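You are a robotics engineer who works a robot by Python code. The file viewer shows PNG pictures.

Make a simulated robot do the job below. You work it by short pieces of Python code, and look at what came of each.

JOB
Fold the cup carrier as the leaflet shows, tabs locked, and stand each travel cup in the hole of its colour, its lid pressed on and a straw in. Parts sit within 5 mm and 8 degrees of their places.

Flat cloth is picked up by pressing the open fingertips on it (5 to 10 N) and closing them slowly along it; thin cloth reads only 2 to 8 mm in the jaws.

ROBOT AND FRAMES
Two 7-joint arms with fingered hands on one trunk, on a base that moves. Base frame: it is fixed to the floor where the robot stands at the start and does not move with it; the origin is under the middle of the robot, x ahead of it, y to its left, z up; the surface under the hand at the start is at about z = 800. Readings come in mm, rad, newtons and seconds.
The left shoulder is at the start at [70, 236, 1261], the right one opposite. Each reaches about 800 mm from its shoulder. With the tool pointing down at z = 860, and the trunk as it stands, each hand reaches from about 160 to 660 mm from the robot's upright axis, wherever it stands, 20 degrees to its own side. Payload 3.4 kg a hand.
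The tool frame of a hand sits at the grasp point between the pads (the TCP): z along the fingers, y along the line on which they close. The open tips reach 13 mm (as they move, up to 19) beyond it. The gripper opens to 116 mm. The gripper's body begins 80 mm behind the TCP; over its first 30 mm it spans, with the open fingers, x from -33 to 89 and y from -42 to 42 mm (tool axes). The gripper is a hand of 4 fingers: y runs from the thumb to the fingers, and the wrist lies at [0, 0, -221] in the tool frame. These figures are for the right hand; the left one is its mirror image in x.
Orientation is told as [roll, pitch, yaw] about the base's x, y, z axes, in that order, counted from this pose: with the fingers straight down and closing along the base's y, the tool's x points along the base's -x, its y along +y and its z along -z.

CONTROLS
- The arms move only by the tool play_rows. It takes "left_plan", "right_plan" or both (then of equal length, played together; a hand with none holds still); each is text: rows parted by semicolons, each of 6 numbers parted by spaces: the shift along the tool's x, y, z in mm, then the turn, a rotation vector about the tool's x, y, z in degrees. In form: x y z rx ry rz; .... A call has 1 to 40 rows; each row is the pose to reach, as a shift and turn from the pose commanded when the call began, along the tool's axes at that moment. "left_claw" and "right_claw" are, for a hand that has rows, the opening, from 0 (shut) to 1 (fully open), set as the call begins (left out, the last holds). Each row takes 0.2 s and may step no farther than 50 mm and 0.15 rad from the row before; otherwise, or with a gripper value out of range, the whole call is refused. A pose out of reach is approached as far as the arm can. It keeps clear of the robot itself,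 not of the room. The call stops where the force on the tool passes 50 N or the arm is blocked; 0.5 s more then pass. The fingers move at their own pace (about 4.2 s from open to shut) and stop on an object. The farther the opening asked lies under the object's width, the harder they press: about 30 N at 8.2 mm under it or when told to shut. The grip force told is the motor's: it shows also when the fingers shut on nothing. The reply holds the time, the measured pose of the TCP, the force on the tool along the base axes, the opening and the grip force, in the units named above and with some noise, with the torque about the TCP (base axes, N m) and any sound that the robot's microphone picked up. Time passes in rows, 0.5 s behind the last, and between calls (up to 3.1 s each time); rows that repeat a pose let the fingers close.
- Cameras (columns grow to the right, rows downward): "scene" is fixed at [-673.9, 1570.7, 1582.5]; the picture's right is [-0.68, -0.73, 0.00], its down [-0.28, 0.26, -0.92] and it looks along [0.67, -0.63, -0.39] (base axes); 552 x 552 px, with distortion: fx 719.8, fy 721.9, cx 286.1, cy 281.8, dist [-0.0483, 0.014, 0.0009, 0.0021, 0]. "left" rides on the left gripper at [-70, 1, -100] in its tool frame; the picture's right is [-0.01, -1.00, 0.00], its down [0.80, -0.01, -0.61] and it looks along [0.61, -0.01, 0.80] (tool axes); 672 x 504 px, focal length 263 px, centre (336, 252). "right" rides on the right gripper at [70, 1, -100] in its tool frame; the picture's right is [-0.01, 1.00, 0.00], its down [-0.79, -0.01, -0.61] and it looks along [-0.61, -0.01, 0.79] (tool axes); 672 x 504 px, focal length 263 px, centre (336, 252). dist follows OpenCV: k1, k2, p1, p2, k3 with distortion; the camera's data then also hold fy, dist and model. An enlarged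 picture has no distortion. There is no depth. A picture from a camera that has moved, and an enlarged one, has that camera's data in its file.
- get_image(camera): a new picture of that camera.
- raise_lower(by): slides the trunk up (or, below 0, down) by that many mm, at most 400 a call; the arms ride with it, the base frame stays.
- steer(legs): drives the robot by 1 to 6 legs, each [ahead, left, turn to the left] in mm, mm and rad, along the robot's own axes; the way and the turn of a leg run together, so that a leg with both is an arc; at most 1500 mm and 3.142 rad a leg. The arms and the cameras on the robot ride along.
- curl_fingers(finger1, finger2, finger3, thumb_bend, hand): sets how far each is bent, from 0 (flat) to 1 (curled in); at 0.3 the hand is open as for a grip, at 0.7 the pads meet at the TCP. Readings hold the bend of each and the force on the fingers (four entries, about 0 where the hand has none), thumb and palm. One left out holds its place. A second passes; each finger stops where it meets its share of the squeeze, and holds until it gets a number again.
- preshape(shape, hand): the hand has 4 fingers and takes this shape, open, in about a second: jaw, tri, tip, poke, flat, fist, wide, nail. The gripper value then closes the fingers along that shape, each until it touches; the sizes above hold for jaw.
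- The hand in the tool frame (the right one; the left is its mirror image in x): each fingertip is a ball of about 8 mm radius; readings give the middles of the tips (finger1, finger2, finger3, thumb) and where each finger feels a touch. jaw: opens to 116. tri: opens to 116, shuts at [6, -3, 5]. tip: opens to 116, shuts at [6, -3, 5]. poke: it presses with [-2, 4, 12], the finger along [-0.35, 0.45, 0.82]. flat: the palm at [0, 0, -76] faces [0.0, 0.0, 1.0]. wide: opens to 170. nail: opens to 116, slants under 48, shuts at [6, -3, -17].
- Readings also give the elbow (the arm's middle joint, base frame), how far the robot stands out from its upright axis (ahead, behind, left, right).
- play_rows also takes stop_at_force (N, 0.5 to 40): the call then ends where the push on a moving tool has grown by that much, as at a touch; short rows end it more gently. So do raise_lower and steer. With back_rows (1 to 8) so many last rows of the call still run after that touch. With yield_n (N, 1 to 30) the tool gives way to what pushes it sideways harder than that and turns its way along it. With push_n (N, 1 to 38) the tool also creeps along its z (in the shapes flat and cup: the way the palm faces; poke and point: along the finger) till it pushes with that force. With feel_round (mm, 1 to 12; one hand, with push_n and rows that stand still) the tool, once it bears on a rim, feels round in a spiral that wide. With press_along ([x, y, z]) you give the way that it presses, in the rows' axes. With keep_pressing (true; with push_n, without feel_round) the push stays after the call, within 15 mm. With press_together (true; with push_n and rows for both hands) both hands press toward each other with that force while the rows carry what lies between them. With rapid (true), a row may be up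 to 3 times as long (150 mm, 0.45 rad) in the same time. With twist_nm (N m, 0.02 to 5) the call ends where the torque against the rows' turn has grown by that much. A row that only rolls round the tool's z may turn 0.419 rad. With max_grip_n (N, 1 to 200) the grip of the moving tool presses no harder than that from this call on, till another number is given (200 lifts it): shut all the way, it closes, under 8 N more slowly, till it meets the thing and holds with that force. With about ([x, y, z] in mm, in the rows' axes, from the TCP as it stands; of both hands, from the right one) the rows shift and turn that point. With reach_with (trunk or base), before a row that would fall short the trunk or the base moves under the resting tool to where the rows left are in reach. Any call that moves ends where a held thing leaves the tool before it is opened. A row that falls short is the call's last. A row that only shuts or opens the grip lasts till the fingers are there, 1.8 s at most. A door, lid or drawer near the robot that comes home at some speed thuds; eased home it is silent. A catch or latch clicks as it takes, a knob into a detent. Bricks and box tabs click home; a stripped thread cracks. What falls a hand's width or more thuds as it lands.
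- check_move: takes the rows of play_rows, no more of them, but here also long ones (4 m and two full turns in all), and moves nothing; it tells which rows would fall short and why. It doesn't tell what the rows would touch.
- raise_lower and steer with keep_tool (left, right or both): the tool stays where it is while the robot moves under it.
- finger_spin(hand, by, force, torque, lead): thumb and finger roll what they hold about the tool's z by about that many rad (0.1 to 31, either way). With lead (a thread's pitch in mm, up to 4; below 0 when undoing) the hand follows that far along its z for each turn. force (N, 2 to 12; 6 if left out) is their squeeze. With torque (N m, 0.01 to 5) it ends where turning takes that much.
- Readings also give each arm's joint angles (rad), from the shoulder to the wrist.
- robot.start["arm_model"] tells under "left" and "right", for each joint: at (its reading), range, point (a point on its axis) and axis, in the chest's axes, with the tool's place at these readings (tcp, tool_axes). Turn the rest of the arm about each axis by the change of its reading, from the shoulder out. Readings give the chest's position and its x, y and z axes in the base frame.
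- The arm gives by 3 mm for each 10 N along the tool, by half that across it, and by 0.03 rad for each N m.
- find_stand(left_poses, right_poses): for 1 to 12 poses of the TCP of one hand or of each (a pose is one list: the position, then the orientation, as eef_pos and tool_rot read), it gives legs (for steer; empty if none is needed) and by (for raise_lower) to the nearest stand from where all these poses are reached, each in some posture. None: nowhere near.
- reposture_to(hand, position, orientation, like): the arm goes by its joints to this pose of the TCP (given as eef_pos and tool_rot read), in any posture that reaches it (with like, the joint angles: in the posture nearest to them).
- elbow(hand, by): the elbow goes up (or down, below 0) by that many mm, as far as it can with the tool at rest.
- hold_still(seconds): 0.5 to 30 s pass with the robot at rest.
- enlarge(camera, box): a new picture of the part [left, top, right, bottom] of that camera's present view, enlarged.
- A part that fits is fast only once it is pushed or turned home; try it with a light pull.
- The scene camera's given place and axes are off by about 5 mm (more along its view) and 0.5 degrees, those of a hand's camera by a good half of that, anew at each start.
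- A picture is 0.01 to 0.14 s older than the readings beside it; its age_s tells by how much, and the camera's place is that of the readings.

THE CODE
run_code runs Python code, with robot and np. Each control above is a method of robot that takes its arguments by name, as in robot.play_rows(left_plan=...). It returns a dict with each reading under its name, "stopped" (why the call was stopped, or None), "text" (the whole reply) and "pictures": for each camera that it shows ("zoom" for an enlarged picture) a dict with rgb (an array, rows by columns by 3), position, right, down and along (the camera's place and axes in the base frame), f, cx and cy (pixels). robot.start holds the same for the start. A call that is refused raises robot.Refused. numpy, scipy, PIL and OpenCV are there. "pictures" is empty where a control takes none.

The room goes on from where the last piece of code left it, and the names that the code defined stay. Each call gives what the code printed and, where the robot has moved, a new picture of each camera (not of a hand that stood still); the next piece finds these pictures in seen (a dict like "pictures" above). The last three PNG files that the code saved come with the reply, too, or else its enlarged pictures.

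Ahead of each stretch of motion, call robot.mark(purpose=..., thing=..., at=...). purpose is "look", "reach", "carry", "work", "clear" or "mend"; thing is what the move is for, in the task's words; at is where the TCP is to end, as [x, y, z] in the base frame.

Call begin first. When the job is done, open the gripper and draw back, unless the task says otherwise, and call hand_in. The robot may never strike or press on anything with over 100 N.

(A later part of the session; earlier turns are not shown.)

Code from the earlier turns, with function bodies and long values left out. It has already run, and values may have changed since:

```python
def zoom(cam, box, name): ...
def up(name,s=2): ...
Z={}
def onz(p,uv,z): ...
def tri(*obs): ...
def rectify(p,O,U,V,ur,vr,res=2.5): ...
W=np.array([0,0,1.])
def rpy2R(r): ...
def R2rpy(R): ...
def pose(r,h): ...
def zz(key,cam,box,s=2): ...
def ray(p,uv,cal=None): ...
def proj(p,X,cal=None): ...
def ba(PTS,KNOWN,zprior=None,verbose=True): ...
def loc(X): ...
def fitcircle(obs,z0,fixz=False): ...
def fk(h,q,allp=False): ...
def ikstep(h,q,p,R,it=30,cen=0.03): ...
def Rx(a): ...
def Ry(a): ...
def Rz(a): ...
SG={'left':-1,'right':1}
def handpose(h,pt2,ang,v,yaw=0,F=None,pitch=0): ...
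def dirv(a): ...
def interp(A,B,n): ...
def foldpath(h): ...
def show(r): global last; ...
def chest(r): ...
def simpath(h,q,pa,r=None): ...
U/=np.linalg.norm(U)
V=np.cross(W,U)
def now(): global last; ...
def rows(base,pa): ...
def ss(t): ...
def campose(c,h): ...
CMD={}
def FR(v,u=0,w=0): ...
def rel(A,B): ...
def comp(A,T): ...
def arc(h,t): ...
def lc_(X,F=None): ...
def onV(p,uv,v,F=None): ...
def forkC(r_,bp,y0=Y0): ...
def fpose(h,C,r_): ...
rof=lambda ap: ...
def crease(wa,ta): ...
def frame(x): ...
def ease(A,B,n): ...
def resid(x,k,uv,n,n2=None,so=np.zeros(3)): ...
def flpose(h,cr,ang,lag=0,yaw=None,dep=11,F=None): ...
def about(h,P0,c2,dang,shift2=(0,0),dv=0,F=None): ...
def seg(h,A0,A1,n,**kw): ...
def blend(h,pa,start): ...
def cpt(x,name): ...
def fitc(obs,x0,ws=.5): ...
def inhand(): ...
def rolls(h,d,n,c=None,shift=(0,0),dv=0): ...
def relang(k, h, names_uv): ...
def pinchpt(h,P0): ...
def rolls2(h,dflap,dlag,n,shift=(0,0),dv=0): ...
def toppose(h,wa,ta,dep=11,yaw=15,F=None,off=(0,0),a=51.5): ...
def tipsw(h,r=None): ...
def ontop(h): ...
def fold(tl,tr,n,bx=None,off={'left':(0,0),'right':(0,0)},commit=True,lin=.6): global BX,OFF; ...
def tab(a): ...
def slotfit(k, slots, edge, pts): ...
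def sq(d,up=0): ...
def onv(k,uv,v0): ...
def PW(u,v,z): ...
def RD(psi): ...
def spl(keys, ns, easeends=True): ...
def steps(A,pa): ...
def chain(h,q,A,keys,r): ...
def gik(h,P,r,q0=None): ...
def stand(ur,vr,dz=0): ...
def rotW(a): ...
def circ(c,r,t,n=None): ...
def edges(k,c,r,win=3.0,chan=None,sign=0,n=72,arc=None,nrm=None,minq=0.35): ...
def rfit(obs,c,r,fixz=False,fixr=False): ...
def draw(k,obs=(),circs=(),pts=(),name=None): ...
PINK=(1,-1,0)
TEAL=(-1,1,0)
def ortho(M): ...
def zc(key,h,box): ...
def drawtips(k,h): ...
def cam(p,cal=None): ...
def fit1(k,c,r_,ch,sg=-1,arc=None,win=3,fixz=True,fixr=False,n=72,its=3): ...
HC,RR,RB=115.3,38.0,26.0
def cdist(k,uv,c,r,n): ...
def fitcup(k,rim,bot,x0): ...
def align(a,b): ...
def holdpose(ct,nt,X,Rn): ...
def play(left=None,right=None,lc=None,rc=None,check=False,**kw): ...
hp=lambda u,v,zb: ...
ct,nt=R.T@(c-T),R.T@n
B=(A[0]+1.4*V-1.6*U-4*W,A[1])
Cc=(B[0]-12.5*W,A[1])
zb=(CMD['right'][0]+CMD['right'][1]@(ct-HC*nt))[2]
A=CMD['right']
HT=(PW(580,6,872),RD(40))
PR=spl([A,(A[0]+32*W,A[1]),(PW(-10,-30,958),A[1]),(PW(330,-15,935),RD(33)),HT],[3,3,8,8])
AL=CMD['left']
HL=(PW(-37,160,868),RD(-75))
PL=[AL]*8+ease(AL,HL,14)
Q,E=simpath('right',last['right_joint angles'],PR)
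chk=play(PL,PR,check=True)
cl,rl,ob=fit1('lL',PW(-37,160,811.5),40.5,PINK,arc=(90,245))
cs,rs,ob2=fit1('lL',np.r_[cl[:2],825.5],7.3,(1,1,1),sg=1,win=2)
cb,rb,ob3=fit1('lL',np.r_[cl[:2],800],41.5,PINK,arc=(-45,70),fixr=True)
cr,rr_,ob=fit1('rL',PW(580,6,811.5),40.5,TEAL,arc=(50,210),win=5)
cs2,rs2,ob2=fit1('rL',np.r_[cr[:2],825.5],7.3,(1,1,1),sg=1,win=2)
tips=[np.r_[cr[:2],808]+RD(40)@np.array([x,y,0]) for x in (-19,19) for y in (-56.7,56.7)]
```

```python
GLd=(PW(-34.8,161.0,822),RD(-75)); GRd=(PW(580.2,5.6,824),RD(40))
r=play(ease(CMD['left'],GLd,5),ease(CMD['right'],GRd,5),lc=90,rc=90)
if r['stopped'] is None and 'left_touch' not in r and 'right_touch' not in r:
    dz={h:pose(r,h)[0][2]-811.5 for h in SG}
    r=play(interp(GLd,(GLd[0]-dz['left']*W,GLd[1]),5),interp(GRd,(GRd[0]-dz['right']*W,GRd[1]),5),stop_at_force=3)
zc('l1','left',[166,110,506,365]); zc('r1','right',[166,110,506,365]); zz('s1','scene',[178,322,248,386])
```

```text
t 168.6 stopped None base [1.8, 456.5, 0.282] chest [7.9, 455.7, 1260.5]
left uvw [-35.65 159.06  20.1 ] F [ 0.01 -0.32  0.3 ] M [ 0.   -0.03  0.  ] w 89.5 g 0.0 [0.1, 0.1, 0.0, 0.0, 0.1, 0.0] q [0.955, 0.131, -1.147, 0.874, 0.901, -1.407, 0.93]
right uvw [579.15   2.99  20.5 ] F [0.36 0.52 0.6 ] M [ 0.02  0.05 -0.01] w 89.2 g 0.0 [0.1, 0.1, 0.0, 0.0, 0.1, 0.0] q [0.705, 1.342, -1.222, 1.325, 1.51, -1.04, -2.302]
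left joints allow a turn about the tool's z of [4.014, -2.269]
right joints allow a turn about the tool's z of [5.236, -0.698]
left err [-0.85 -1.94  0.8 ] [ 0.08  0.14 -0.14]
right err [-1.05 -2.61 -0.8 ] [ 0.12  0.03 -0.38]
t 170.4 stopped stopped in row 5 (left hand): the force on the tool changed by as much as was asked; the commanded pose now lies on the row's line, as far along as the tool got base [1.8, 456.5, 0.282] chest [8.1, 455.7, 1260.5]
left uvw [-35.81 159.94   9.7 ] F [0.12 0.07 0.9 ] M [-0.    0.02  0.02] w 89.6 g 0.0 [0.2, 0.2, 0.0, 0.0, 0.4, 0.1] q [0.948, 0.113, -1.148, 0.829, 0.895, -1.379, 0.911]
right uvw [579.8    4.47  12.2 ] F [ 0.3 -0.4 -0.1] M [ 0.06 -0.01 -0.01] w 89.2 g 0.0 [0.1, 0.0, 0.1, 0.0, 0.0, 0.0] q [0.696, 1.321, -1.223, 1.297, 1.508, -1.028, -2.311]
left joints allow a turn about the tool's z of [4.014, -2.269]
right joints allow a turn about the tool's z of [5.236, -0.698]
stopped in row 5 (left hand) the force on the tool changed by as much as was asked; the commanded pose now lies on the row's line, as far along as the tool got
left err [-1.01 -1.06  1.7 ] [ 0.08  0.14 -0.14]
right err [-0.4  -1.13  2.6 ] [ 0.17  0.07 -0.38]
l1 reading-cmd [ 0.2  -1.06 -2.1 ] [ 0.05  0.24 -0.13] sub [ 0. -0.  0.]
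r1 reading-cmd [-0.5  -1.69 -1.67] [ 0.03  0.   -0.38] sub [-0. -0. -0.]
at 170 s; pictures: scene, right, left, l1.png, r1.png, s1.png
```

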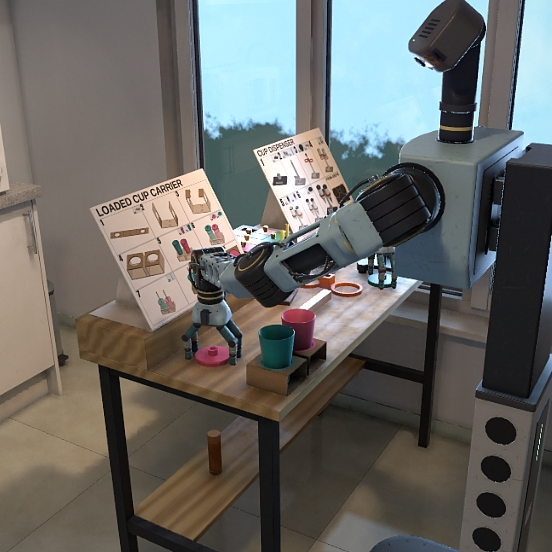

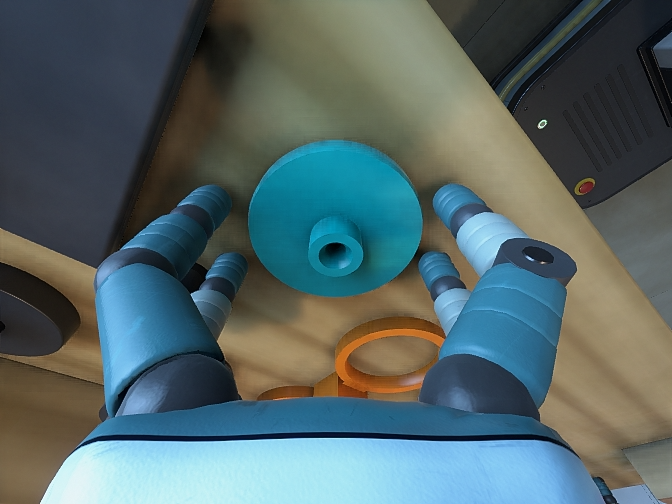

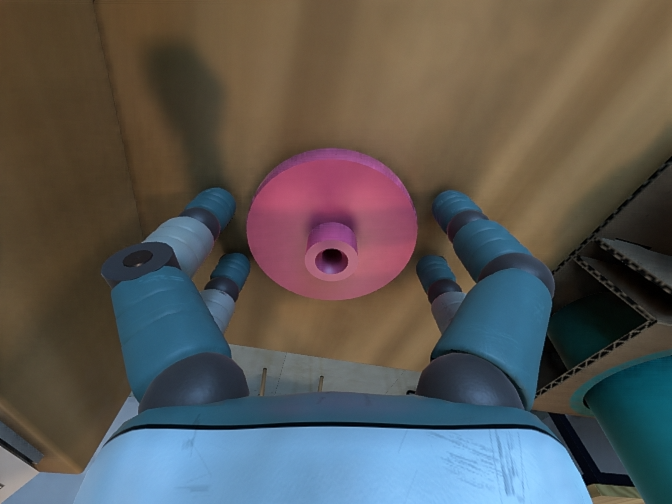

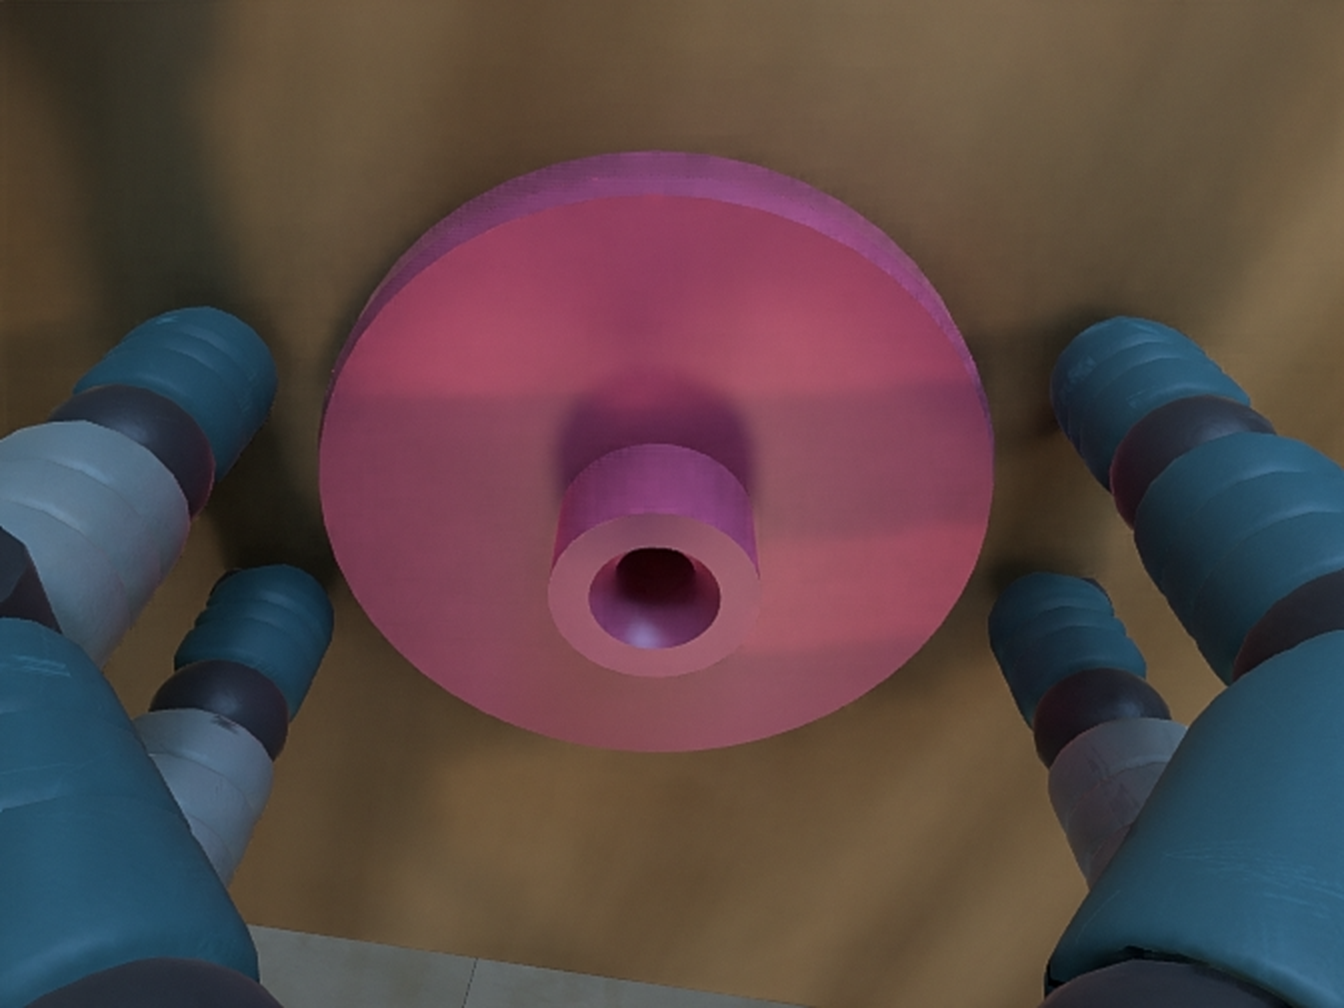

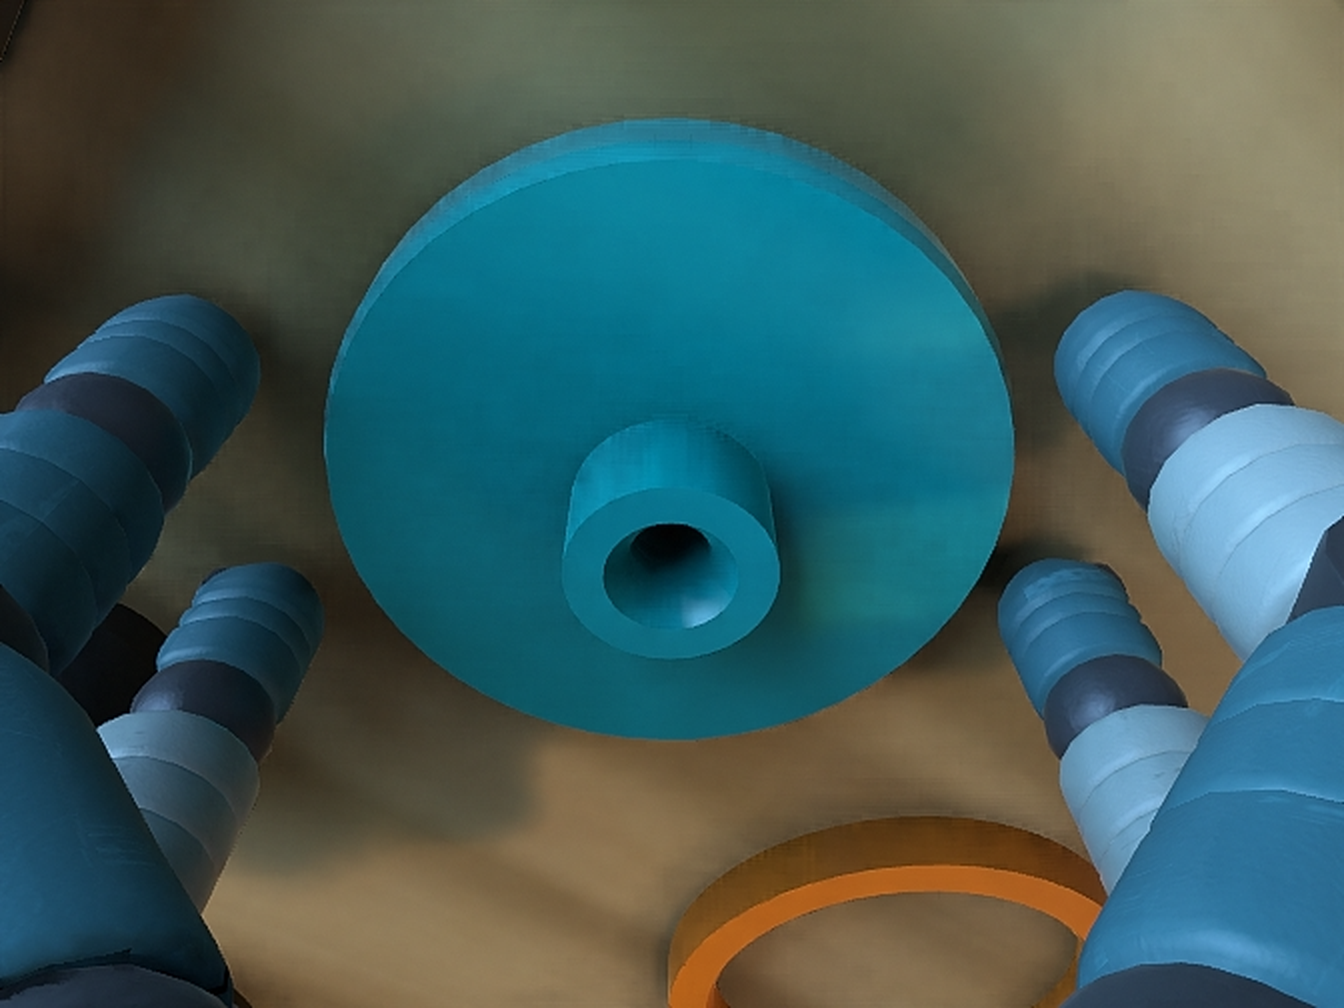

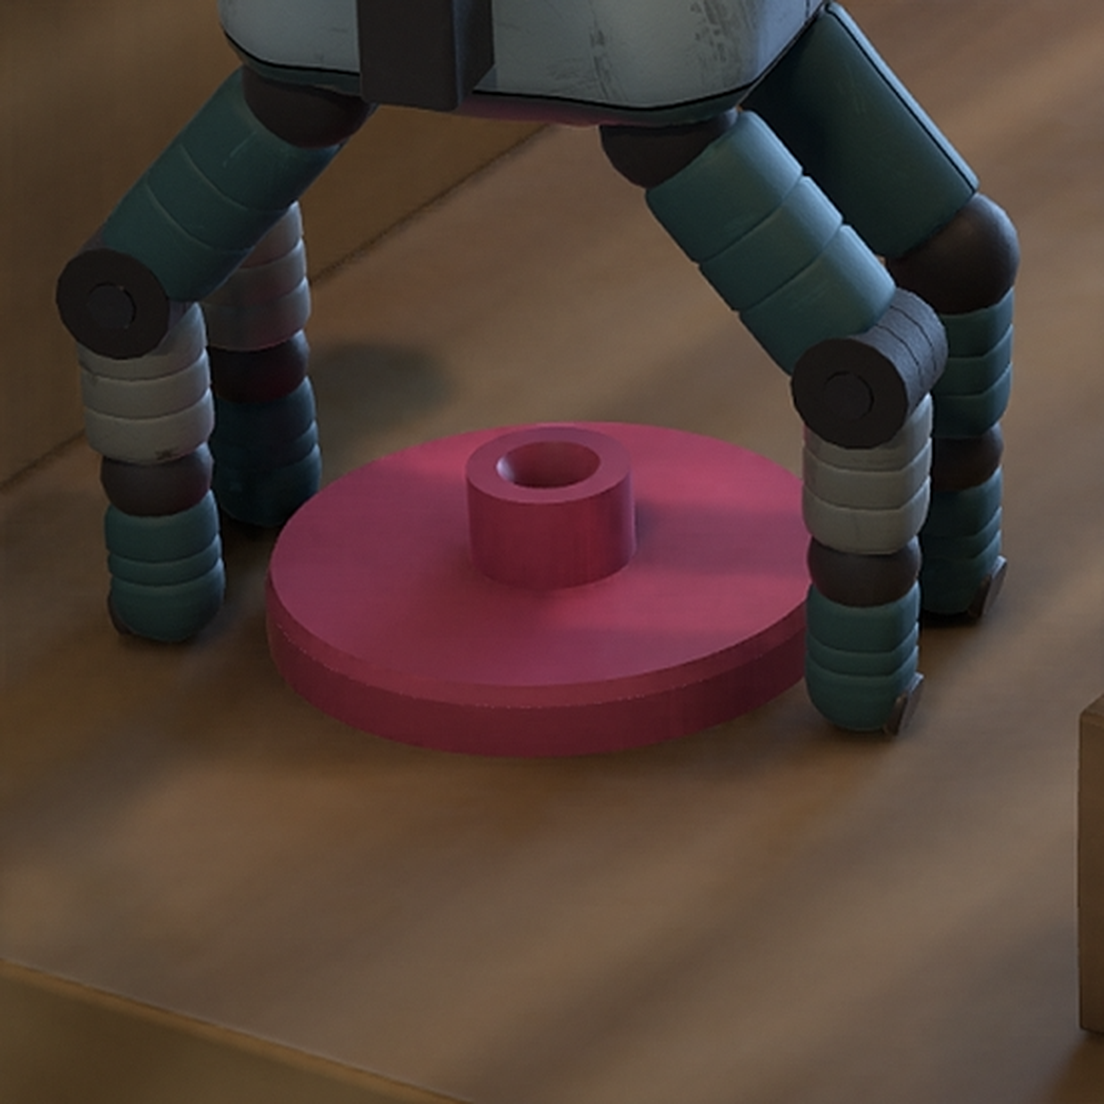

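```python
A=CMD['right']; B=(A[0]-1.8*W+1.0*A[1][:,1],A[1])
r=play([CMD['left']]*4,[B]*4,lc=0,rc=0,max_grip_n=20)
print(r['left_fingertips'],r['right_fingertips'])
zc('l1','left',[166,110,506,365]); zc('r1','right',[166,110,506,365]); zz('s1','scene',[178,322,248,386])
```

```text
t 171.9 stopped None base [1.8, 456.5, 0.282] chest [7.6, 455.7, 1260.5]
left uvw [-35.09 159.21  11.  ] F [-0.61  1.12  1.7 ] M [-0.02  0.04  0.02] w 66.8 g 20.2 [18.2, 17.8, 17.9, 0.1, 17.3, 0.0] q [0.948, 0.112, -1.148, 0.829, 0.894, -1.379, 0.911]
right uvw [578.6    3.57  11.4 ] F [-0.19  0.06  1.4 ] M [-0.03  0.02  0.04] w 68.8 g 20.4 [17.1, 17.6, 16.1, 0.0, 18.0, 0.0] q [0.695, 1.318, -1.223, 1.297, 1.508, -1.025, -2.309]
left_mean force [-0.21, -0.24, 1.16]
left_touch [[-16.7, 39.3, 4.8], [16.1, 38.4, 4.8], [16.9, -36.9, 4.8], [-18.0, -37.2, 4.8]]
right_mean force [0.07, -0.24, 0.37]
right_touch [[16.1, 37.9, 5.2], [-16.1, 37.4, 4.9], [-16.3, -37.7, 5.0], [18.1, -37.2, 5.2]]
left joints allow a turn about the tool's z of [4.014, -2.269]
right joints allow a turn about the tool's z of [5.236, -0.698]
left err [-0.29 -1.79  1.31] [ 0.08  0.14 -0.14]
right err [-0.84 -1.38  1.03] [ 0.17  0.07 -0.38]
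[[-18.4, 42.6, 4.8], [19.2, 42.9, 5.3], [18.7, -41.1, 4.1], [-19.2, -41.2, 4.3]] [[19.2, 42.9, 5.4], [-19.6, 42.6, 4.9], [-19.2, -41.8, 5.9], [18.6, -41.4, 4.0]]
l1 reading-cmd [ 0.05 -1.22 -1.6 ] [ 0.09  0.26 -0.13] sub [-0. -0.  0.]
r1 reading-cmd [ 0.14 -1.11 -1.47] [ 0.   -0.04 -0.32] sub [-0. -0.  0.]
at 172 s; pictures: scene, right, left, l1.png, r1.png, s1.png
```

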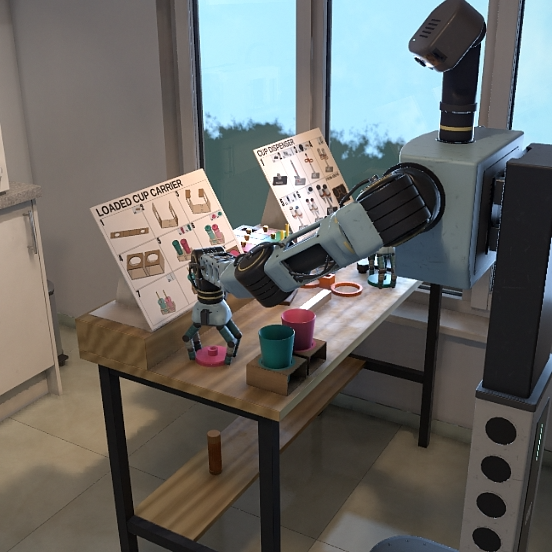

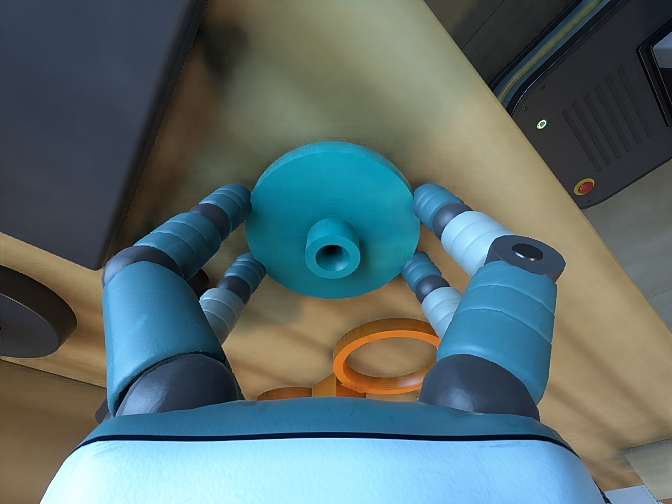

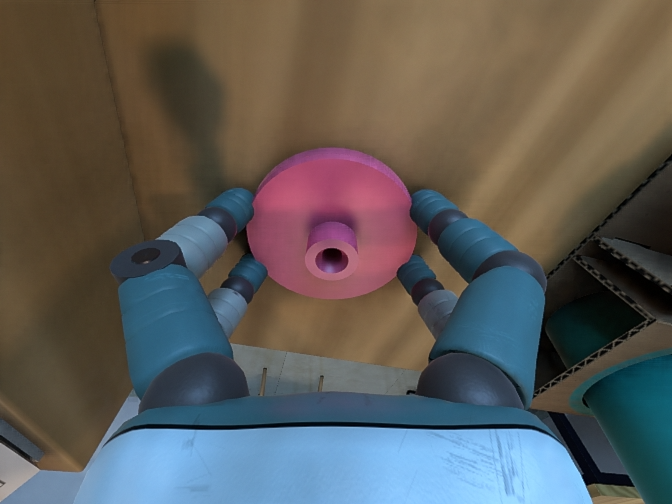

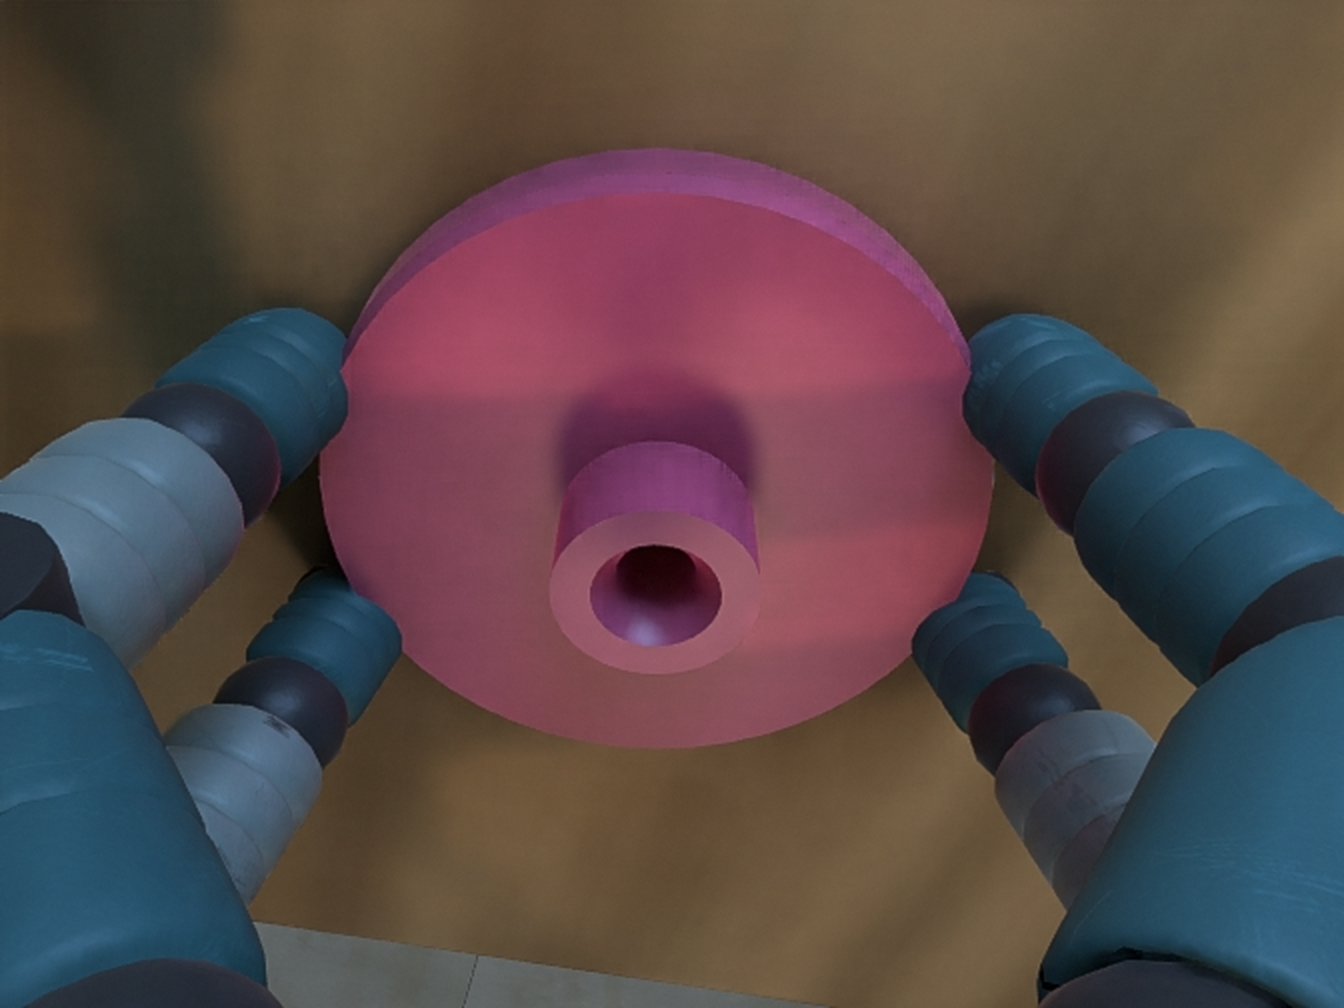

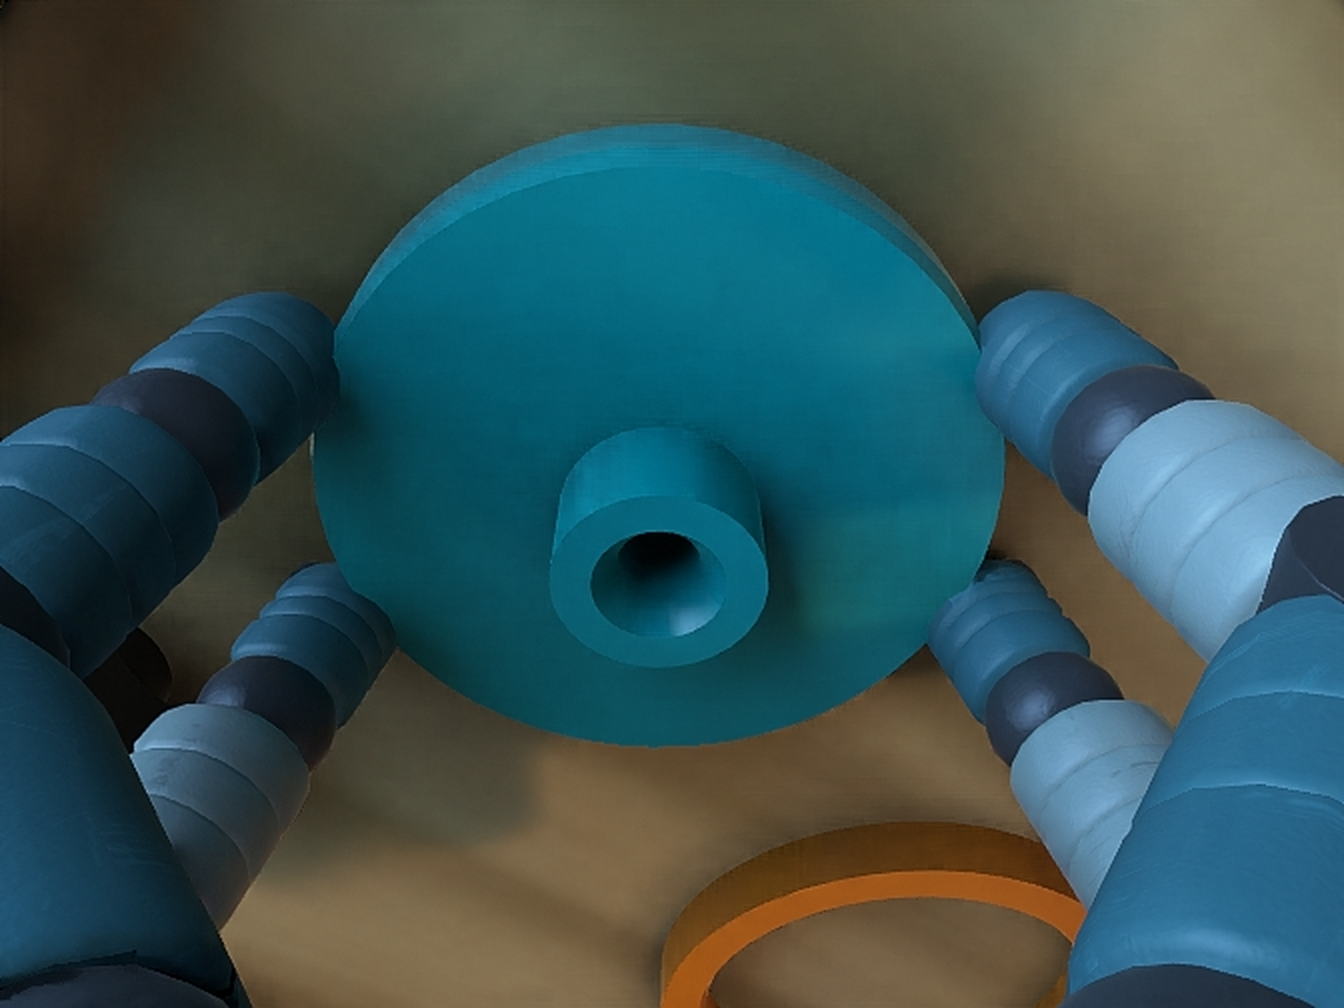

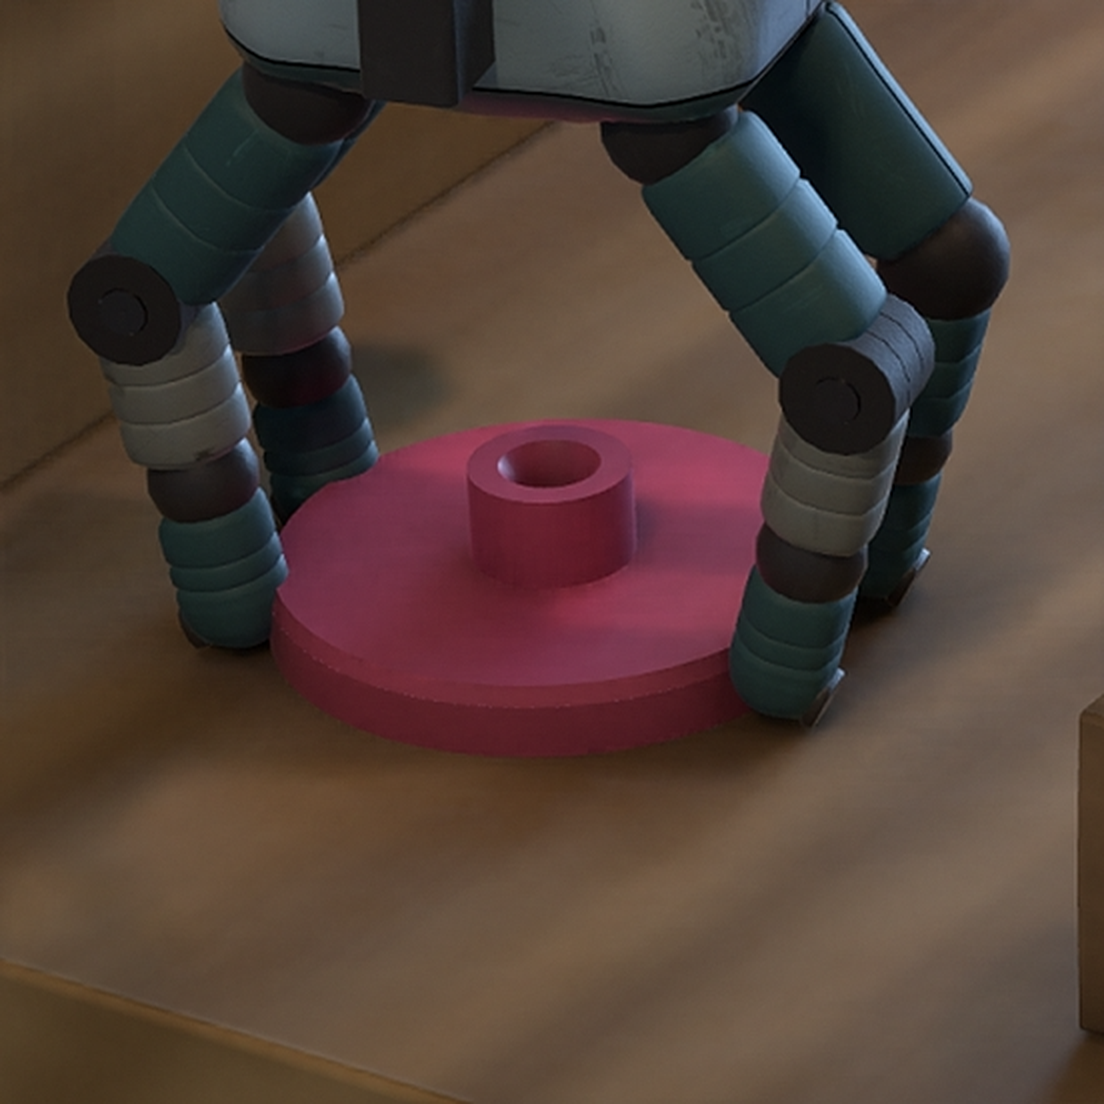

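```python
Z['lHeld']=Z['l1']; Z['rHeld']=Z['r1']
AL=CMD['left']; AR=CMD['right']
PL=spl([AL,(AL[0]+35*W-6*V,AL[1]),(PW(-5,90,950),AL[1]),(PW(41.3,-20.3,966),RD(-75))],[3,5,5])
PR=spl([AR,(AR[0]+35*W-5*U,AR[1]),(PW(300,-25,960),RD(65))],[3,10])
print(steps(AL,PL),steps(AR,PR)); print(np.array([loc(p) for p,_ in PL]))
chk=play(PL,PR,check=True)
if 'every row is in reach' in chk['text']:
    robot.mark(purpose='carry',thing='pink lid',at=[float(x) for x in PW(41,-21.5,923)])
    r=play(PL,PR)
    zc('l1','left',[166,70,506,325]); zz('s1','scene',[250,270,350,370])
```

```text
(np.float64(31.409207986458927), np.float64(0.0)) (np.float64(42.83356536252849), np.float64(0.06457718232379027))
[[-34.8  160.17  15.54]
 [-34.8  158.01  29.16]
 [-34.8  155.    44.69]
 [-32.86 148.77  63.79]
 [-27.79 137.62  88.63]
 [-20.71 123.09 114.18]
 [-12.74 106.71 135.41]
 [ -5.    90.   147.3 ]
 [  4.46  68.06 152.51]
 [ 16.52  39.4  156.92]
 [ 28.48  10.67 160.33]
 [ 37.65 -11.45 162.52]
 [ 41.3  -20.3  163.3 ]]
every row is in reach
left fingertips at the last pose, as now bent (base frame): [[405.0, 569.0, 960.0], [385.0, 601.0, 960.0], [314.0, 557.0, 961.0], [334.0, 525.0, 961.0]]
right fingertips at the last pose, as now bent (base frame): [[383.0, 302.0, 954.0], [389.0, 339.0, 954.0], [473.0, 327.0, 954.0], [467.0, 289.0, 955.0]]
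t 175.2 stopped None base [1.8, 456.5, 0.282] chest [7.5, 456.3, 1260.1]
left uvw [ 42.13 -23.83 161.3 ] F [ 0.23 -0.28 -0.3 ] M [0.01 0.02 0.02] w 66.8 g 19.7 [18.3, 17.8, 17.7, 0.0, 17.3, 0.0] q [1.08, 0.33, -1.339, 1.897, 1.141, -1.768, 1.733]
right uvw [301.44 -26.31 156.6 ] F [ 0.25  0.13 -0.6 ] M [ 0.    0.01 -0.02] w 68.4 g 20.0 [16.4, 17.0, 16.0, 0.1, 17.6, 0.1] q [0.869, 1.236, -1.098, 2.234, 1.278, -1.548, -1.758]
left_touch [[-17.7, 39.0, 5.5], [15.9, 38.2, 5.6], [17.5, -35.4, 4.7], [-16.9, -36.9, 5.0]]
right_touch [[16.3, 38.1, 6.2], [-18.1, 38.5, 5.9], [-15.9, -38.1, 5.4], [18.2, -38.2, 6.4]]
left joints allow a turn about the tool's z of [4.712, -1.396]
right joints allow a turn about the tool's z of [4.712, -1.222]
left err [ 0.83 -3.53 -2.  ] [0.09 0.32 0.09]
right err [ 1.44 -1.31 -0.7 ] [-0.2  -0.03 -0.23]
l1 reading-cmd [ 1.31 -3.52 -2.8 ] [ 0.1   0.25 -0.16] sub [-0.  0. -0.]
at 175 s; pictures: scene, right, left, l1.png, s1.png
```

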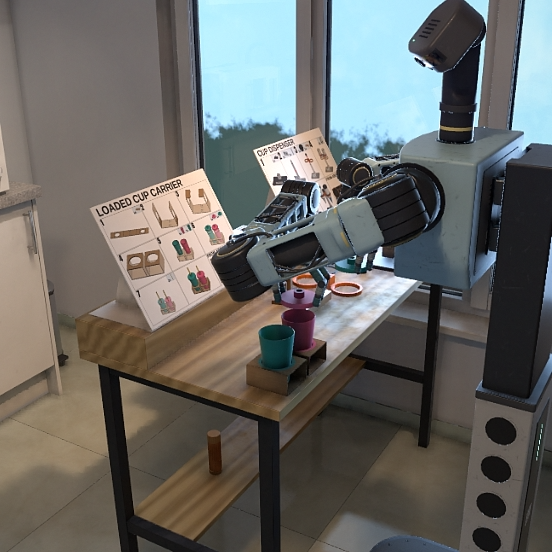

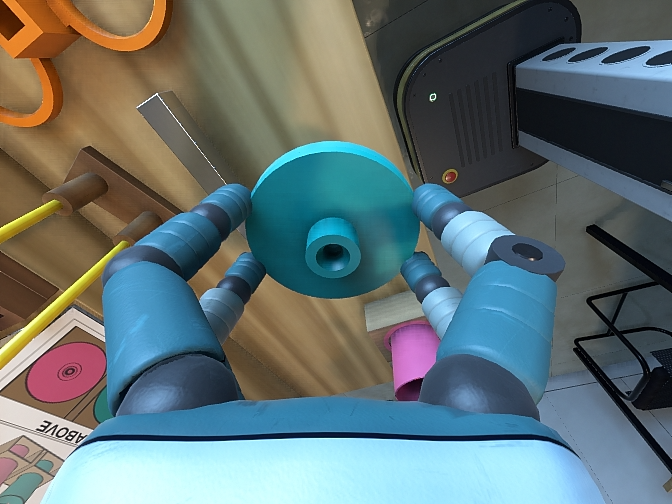

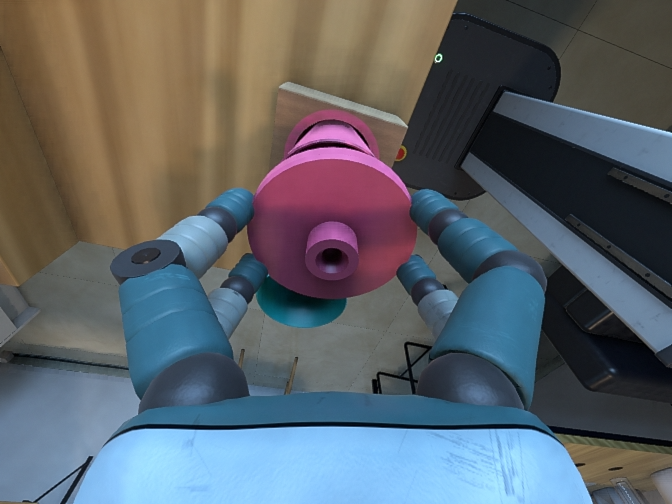

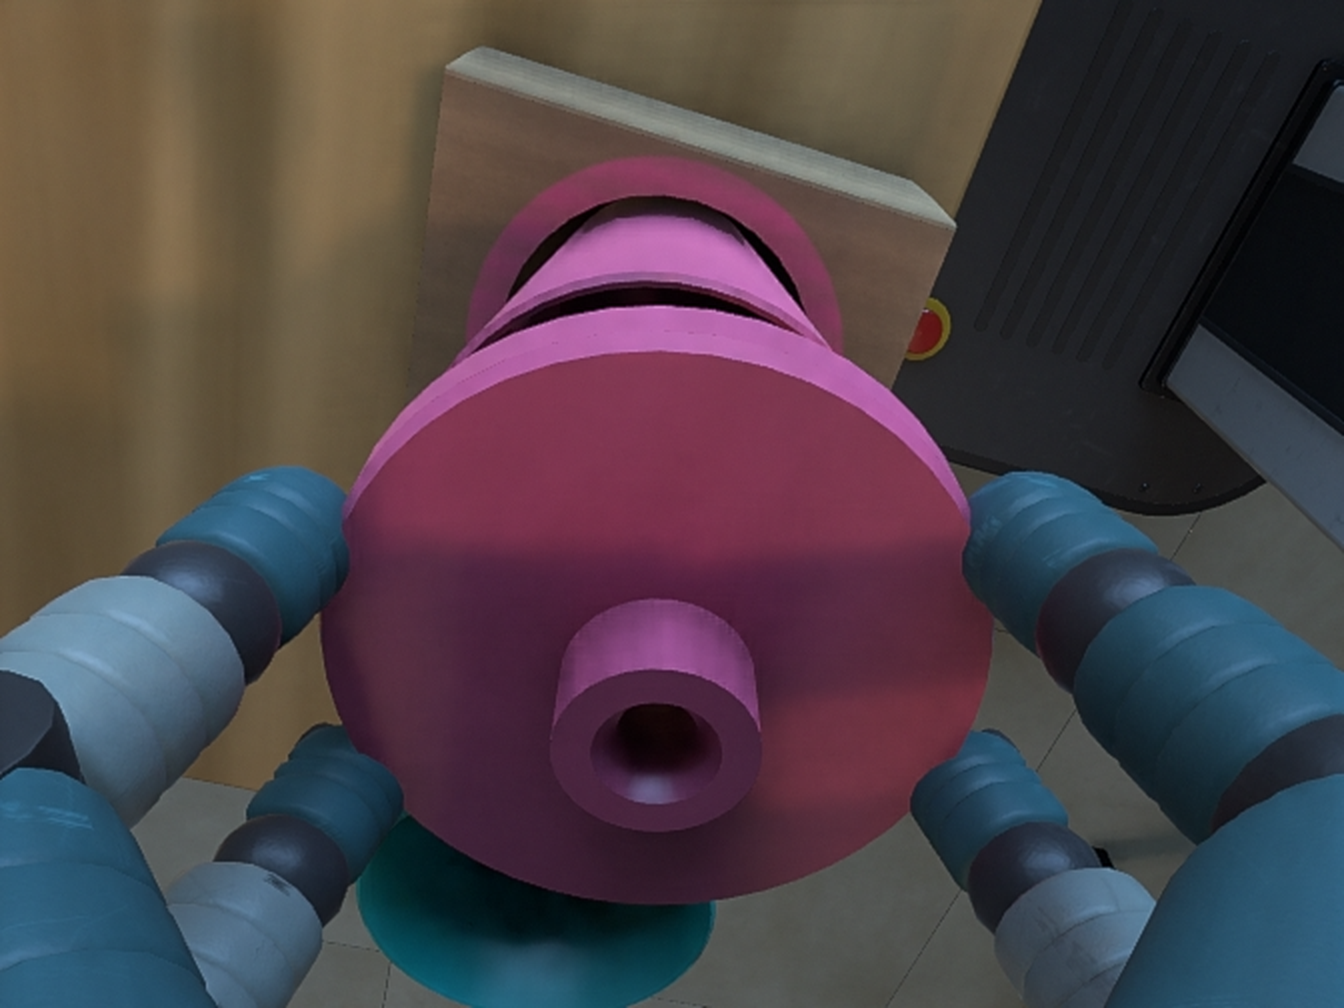

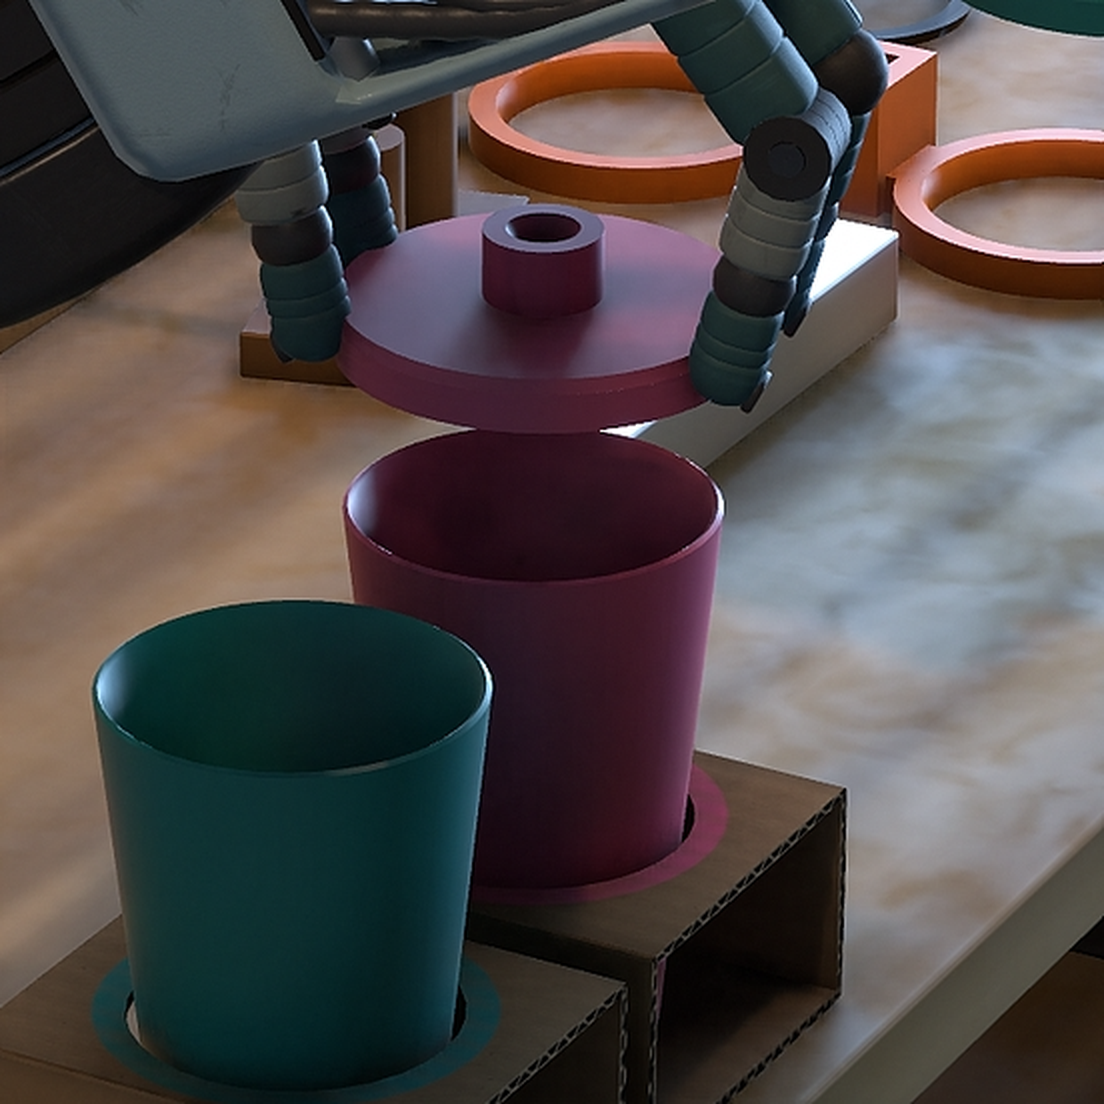

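```python
zc('rStraw2','right',[0,140,240,380])
T,R=CMD['left']
zc('l2','left',[270,100,400,190])
cl,rl,o1=fit1('l1',T-2*W,41,(0,0,1),sg=1,arc=(-45,75),win=2,fixr=True)
cs,rs,o2=fit1('l1',T+11.7*W,11.9,None,sg=0,win=1.5)
cb,rb,o5=fit1('l2',T-13*W,41.6,(1,1,1),sg=-1,arc=(-15,40),win=1.5,fixr=True)
for zr in (918.2,920.5):
    cc,rc_,o3=fit1('l2',PW(40,-18,zr),36.5,(1,1,1),sg=1,arc=(-15,45),win=2,fixr=True)
ch,rh,o4=fit1('l2',PW(40,-18,850.5),39.6,PINK,arc=(-60,90),fixr=True)
ct_,rt_,o6=fit1('l1',PW(-55,-19,920),38,TEAL,arc=(100,260),fixr=True)
draw('l2',o3+o4+o5,[(cc,rc_),(cc,38)]); draw('l1',o1+o2+o6,[(cl,rl),(cs,rs)])
print('scene')
a,_,oa=fit1('s1',PW(42,-23,975.5),11.9,None,sg=0,win=2.5,arc=(100,300),fixr=True)
b,_,ob=fit1('s1',PW(40.5,-21.5,918),38,None,sg=0,win=2.5)
d,_,od=fit1('s1',PW(-54,-22,918),38,None,sg=0,win=2.5)
e,_,oe=fit1('s1',PW(42,-23,950.8),41.6,None,sg=0,win=2.5,arc=(135,265),fixr=True)
draw('s1',oa+ob+od+oe,[(a,11.9),(b,38),(d,38),(e,41.6)])
```

```text
rStraw2 reading-cmd [ 1.86 -2.06 -2.  ] [-0.13 -0.04 -0.19] sub [ 0. -0.  0.]
l2 reading-cmd [ 1.31 -3.52 -2.8 ] [ 0.1   0.25 -0.16] sub [-0.  0. -0.]
l1 [ 41.29 -19.69 161.3 ] z 964.0 r 41.0 e 0.052 67
l1 [ 40.78 -19.77 175.  ] z 977.7 r 12.09 e 0.042 69
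l2 [ 41.94 -19.57 150.3 ] z 953.0 r 41.6 e 0.031 70
l2 [ 40.1  -18.21 115.5 ] z 918.2 r 36.5 e 0.031 72
l2 [ 40.67 -18.11 117.8 ] z 920.5 r 36.5 e 0.029 72
l2 [ 41.38 -17.89  47.8 ] z 850.5 r 39.6 e 0.05 72
l1 [-51.81 -18.4  117.3 ] z 920.0 r 38.0 e 0.106 40
scene
s1 [ 35.78 -25.3  172.8 ] z 975.5 r 11.9 e 0.243 34
s1 [ 40.34 -21.07 115.3 ] z 918.0 r 36.82 e 0.044 65
s1 [-53.5  -21.58 115.3 ] z 918.0 r 37.08 e 0.162 55
s1 [ 43.42 -21.62 148.1 ] z 950.8 r 41.6 e 0.058 70
at 175 s; pictures: l2.png, l1.png, s1.png
```

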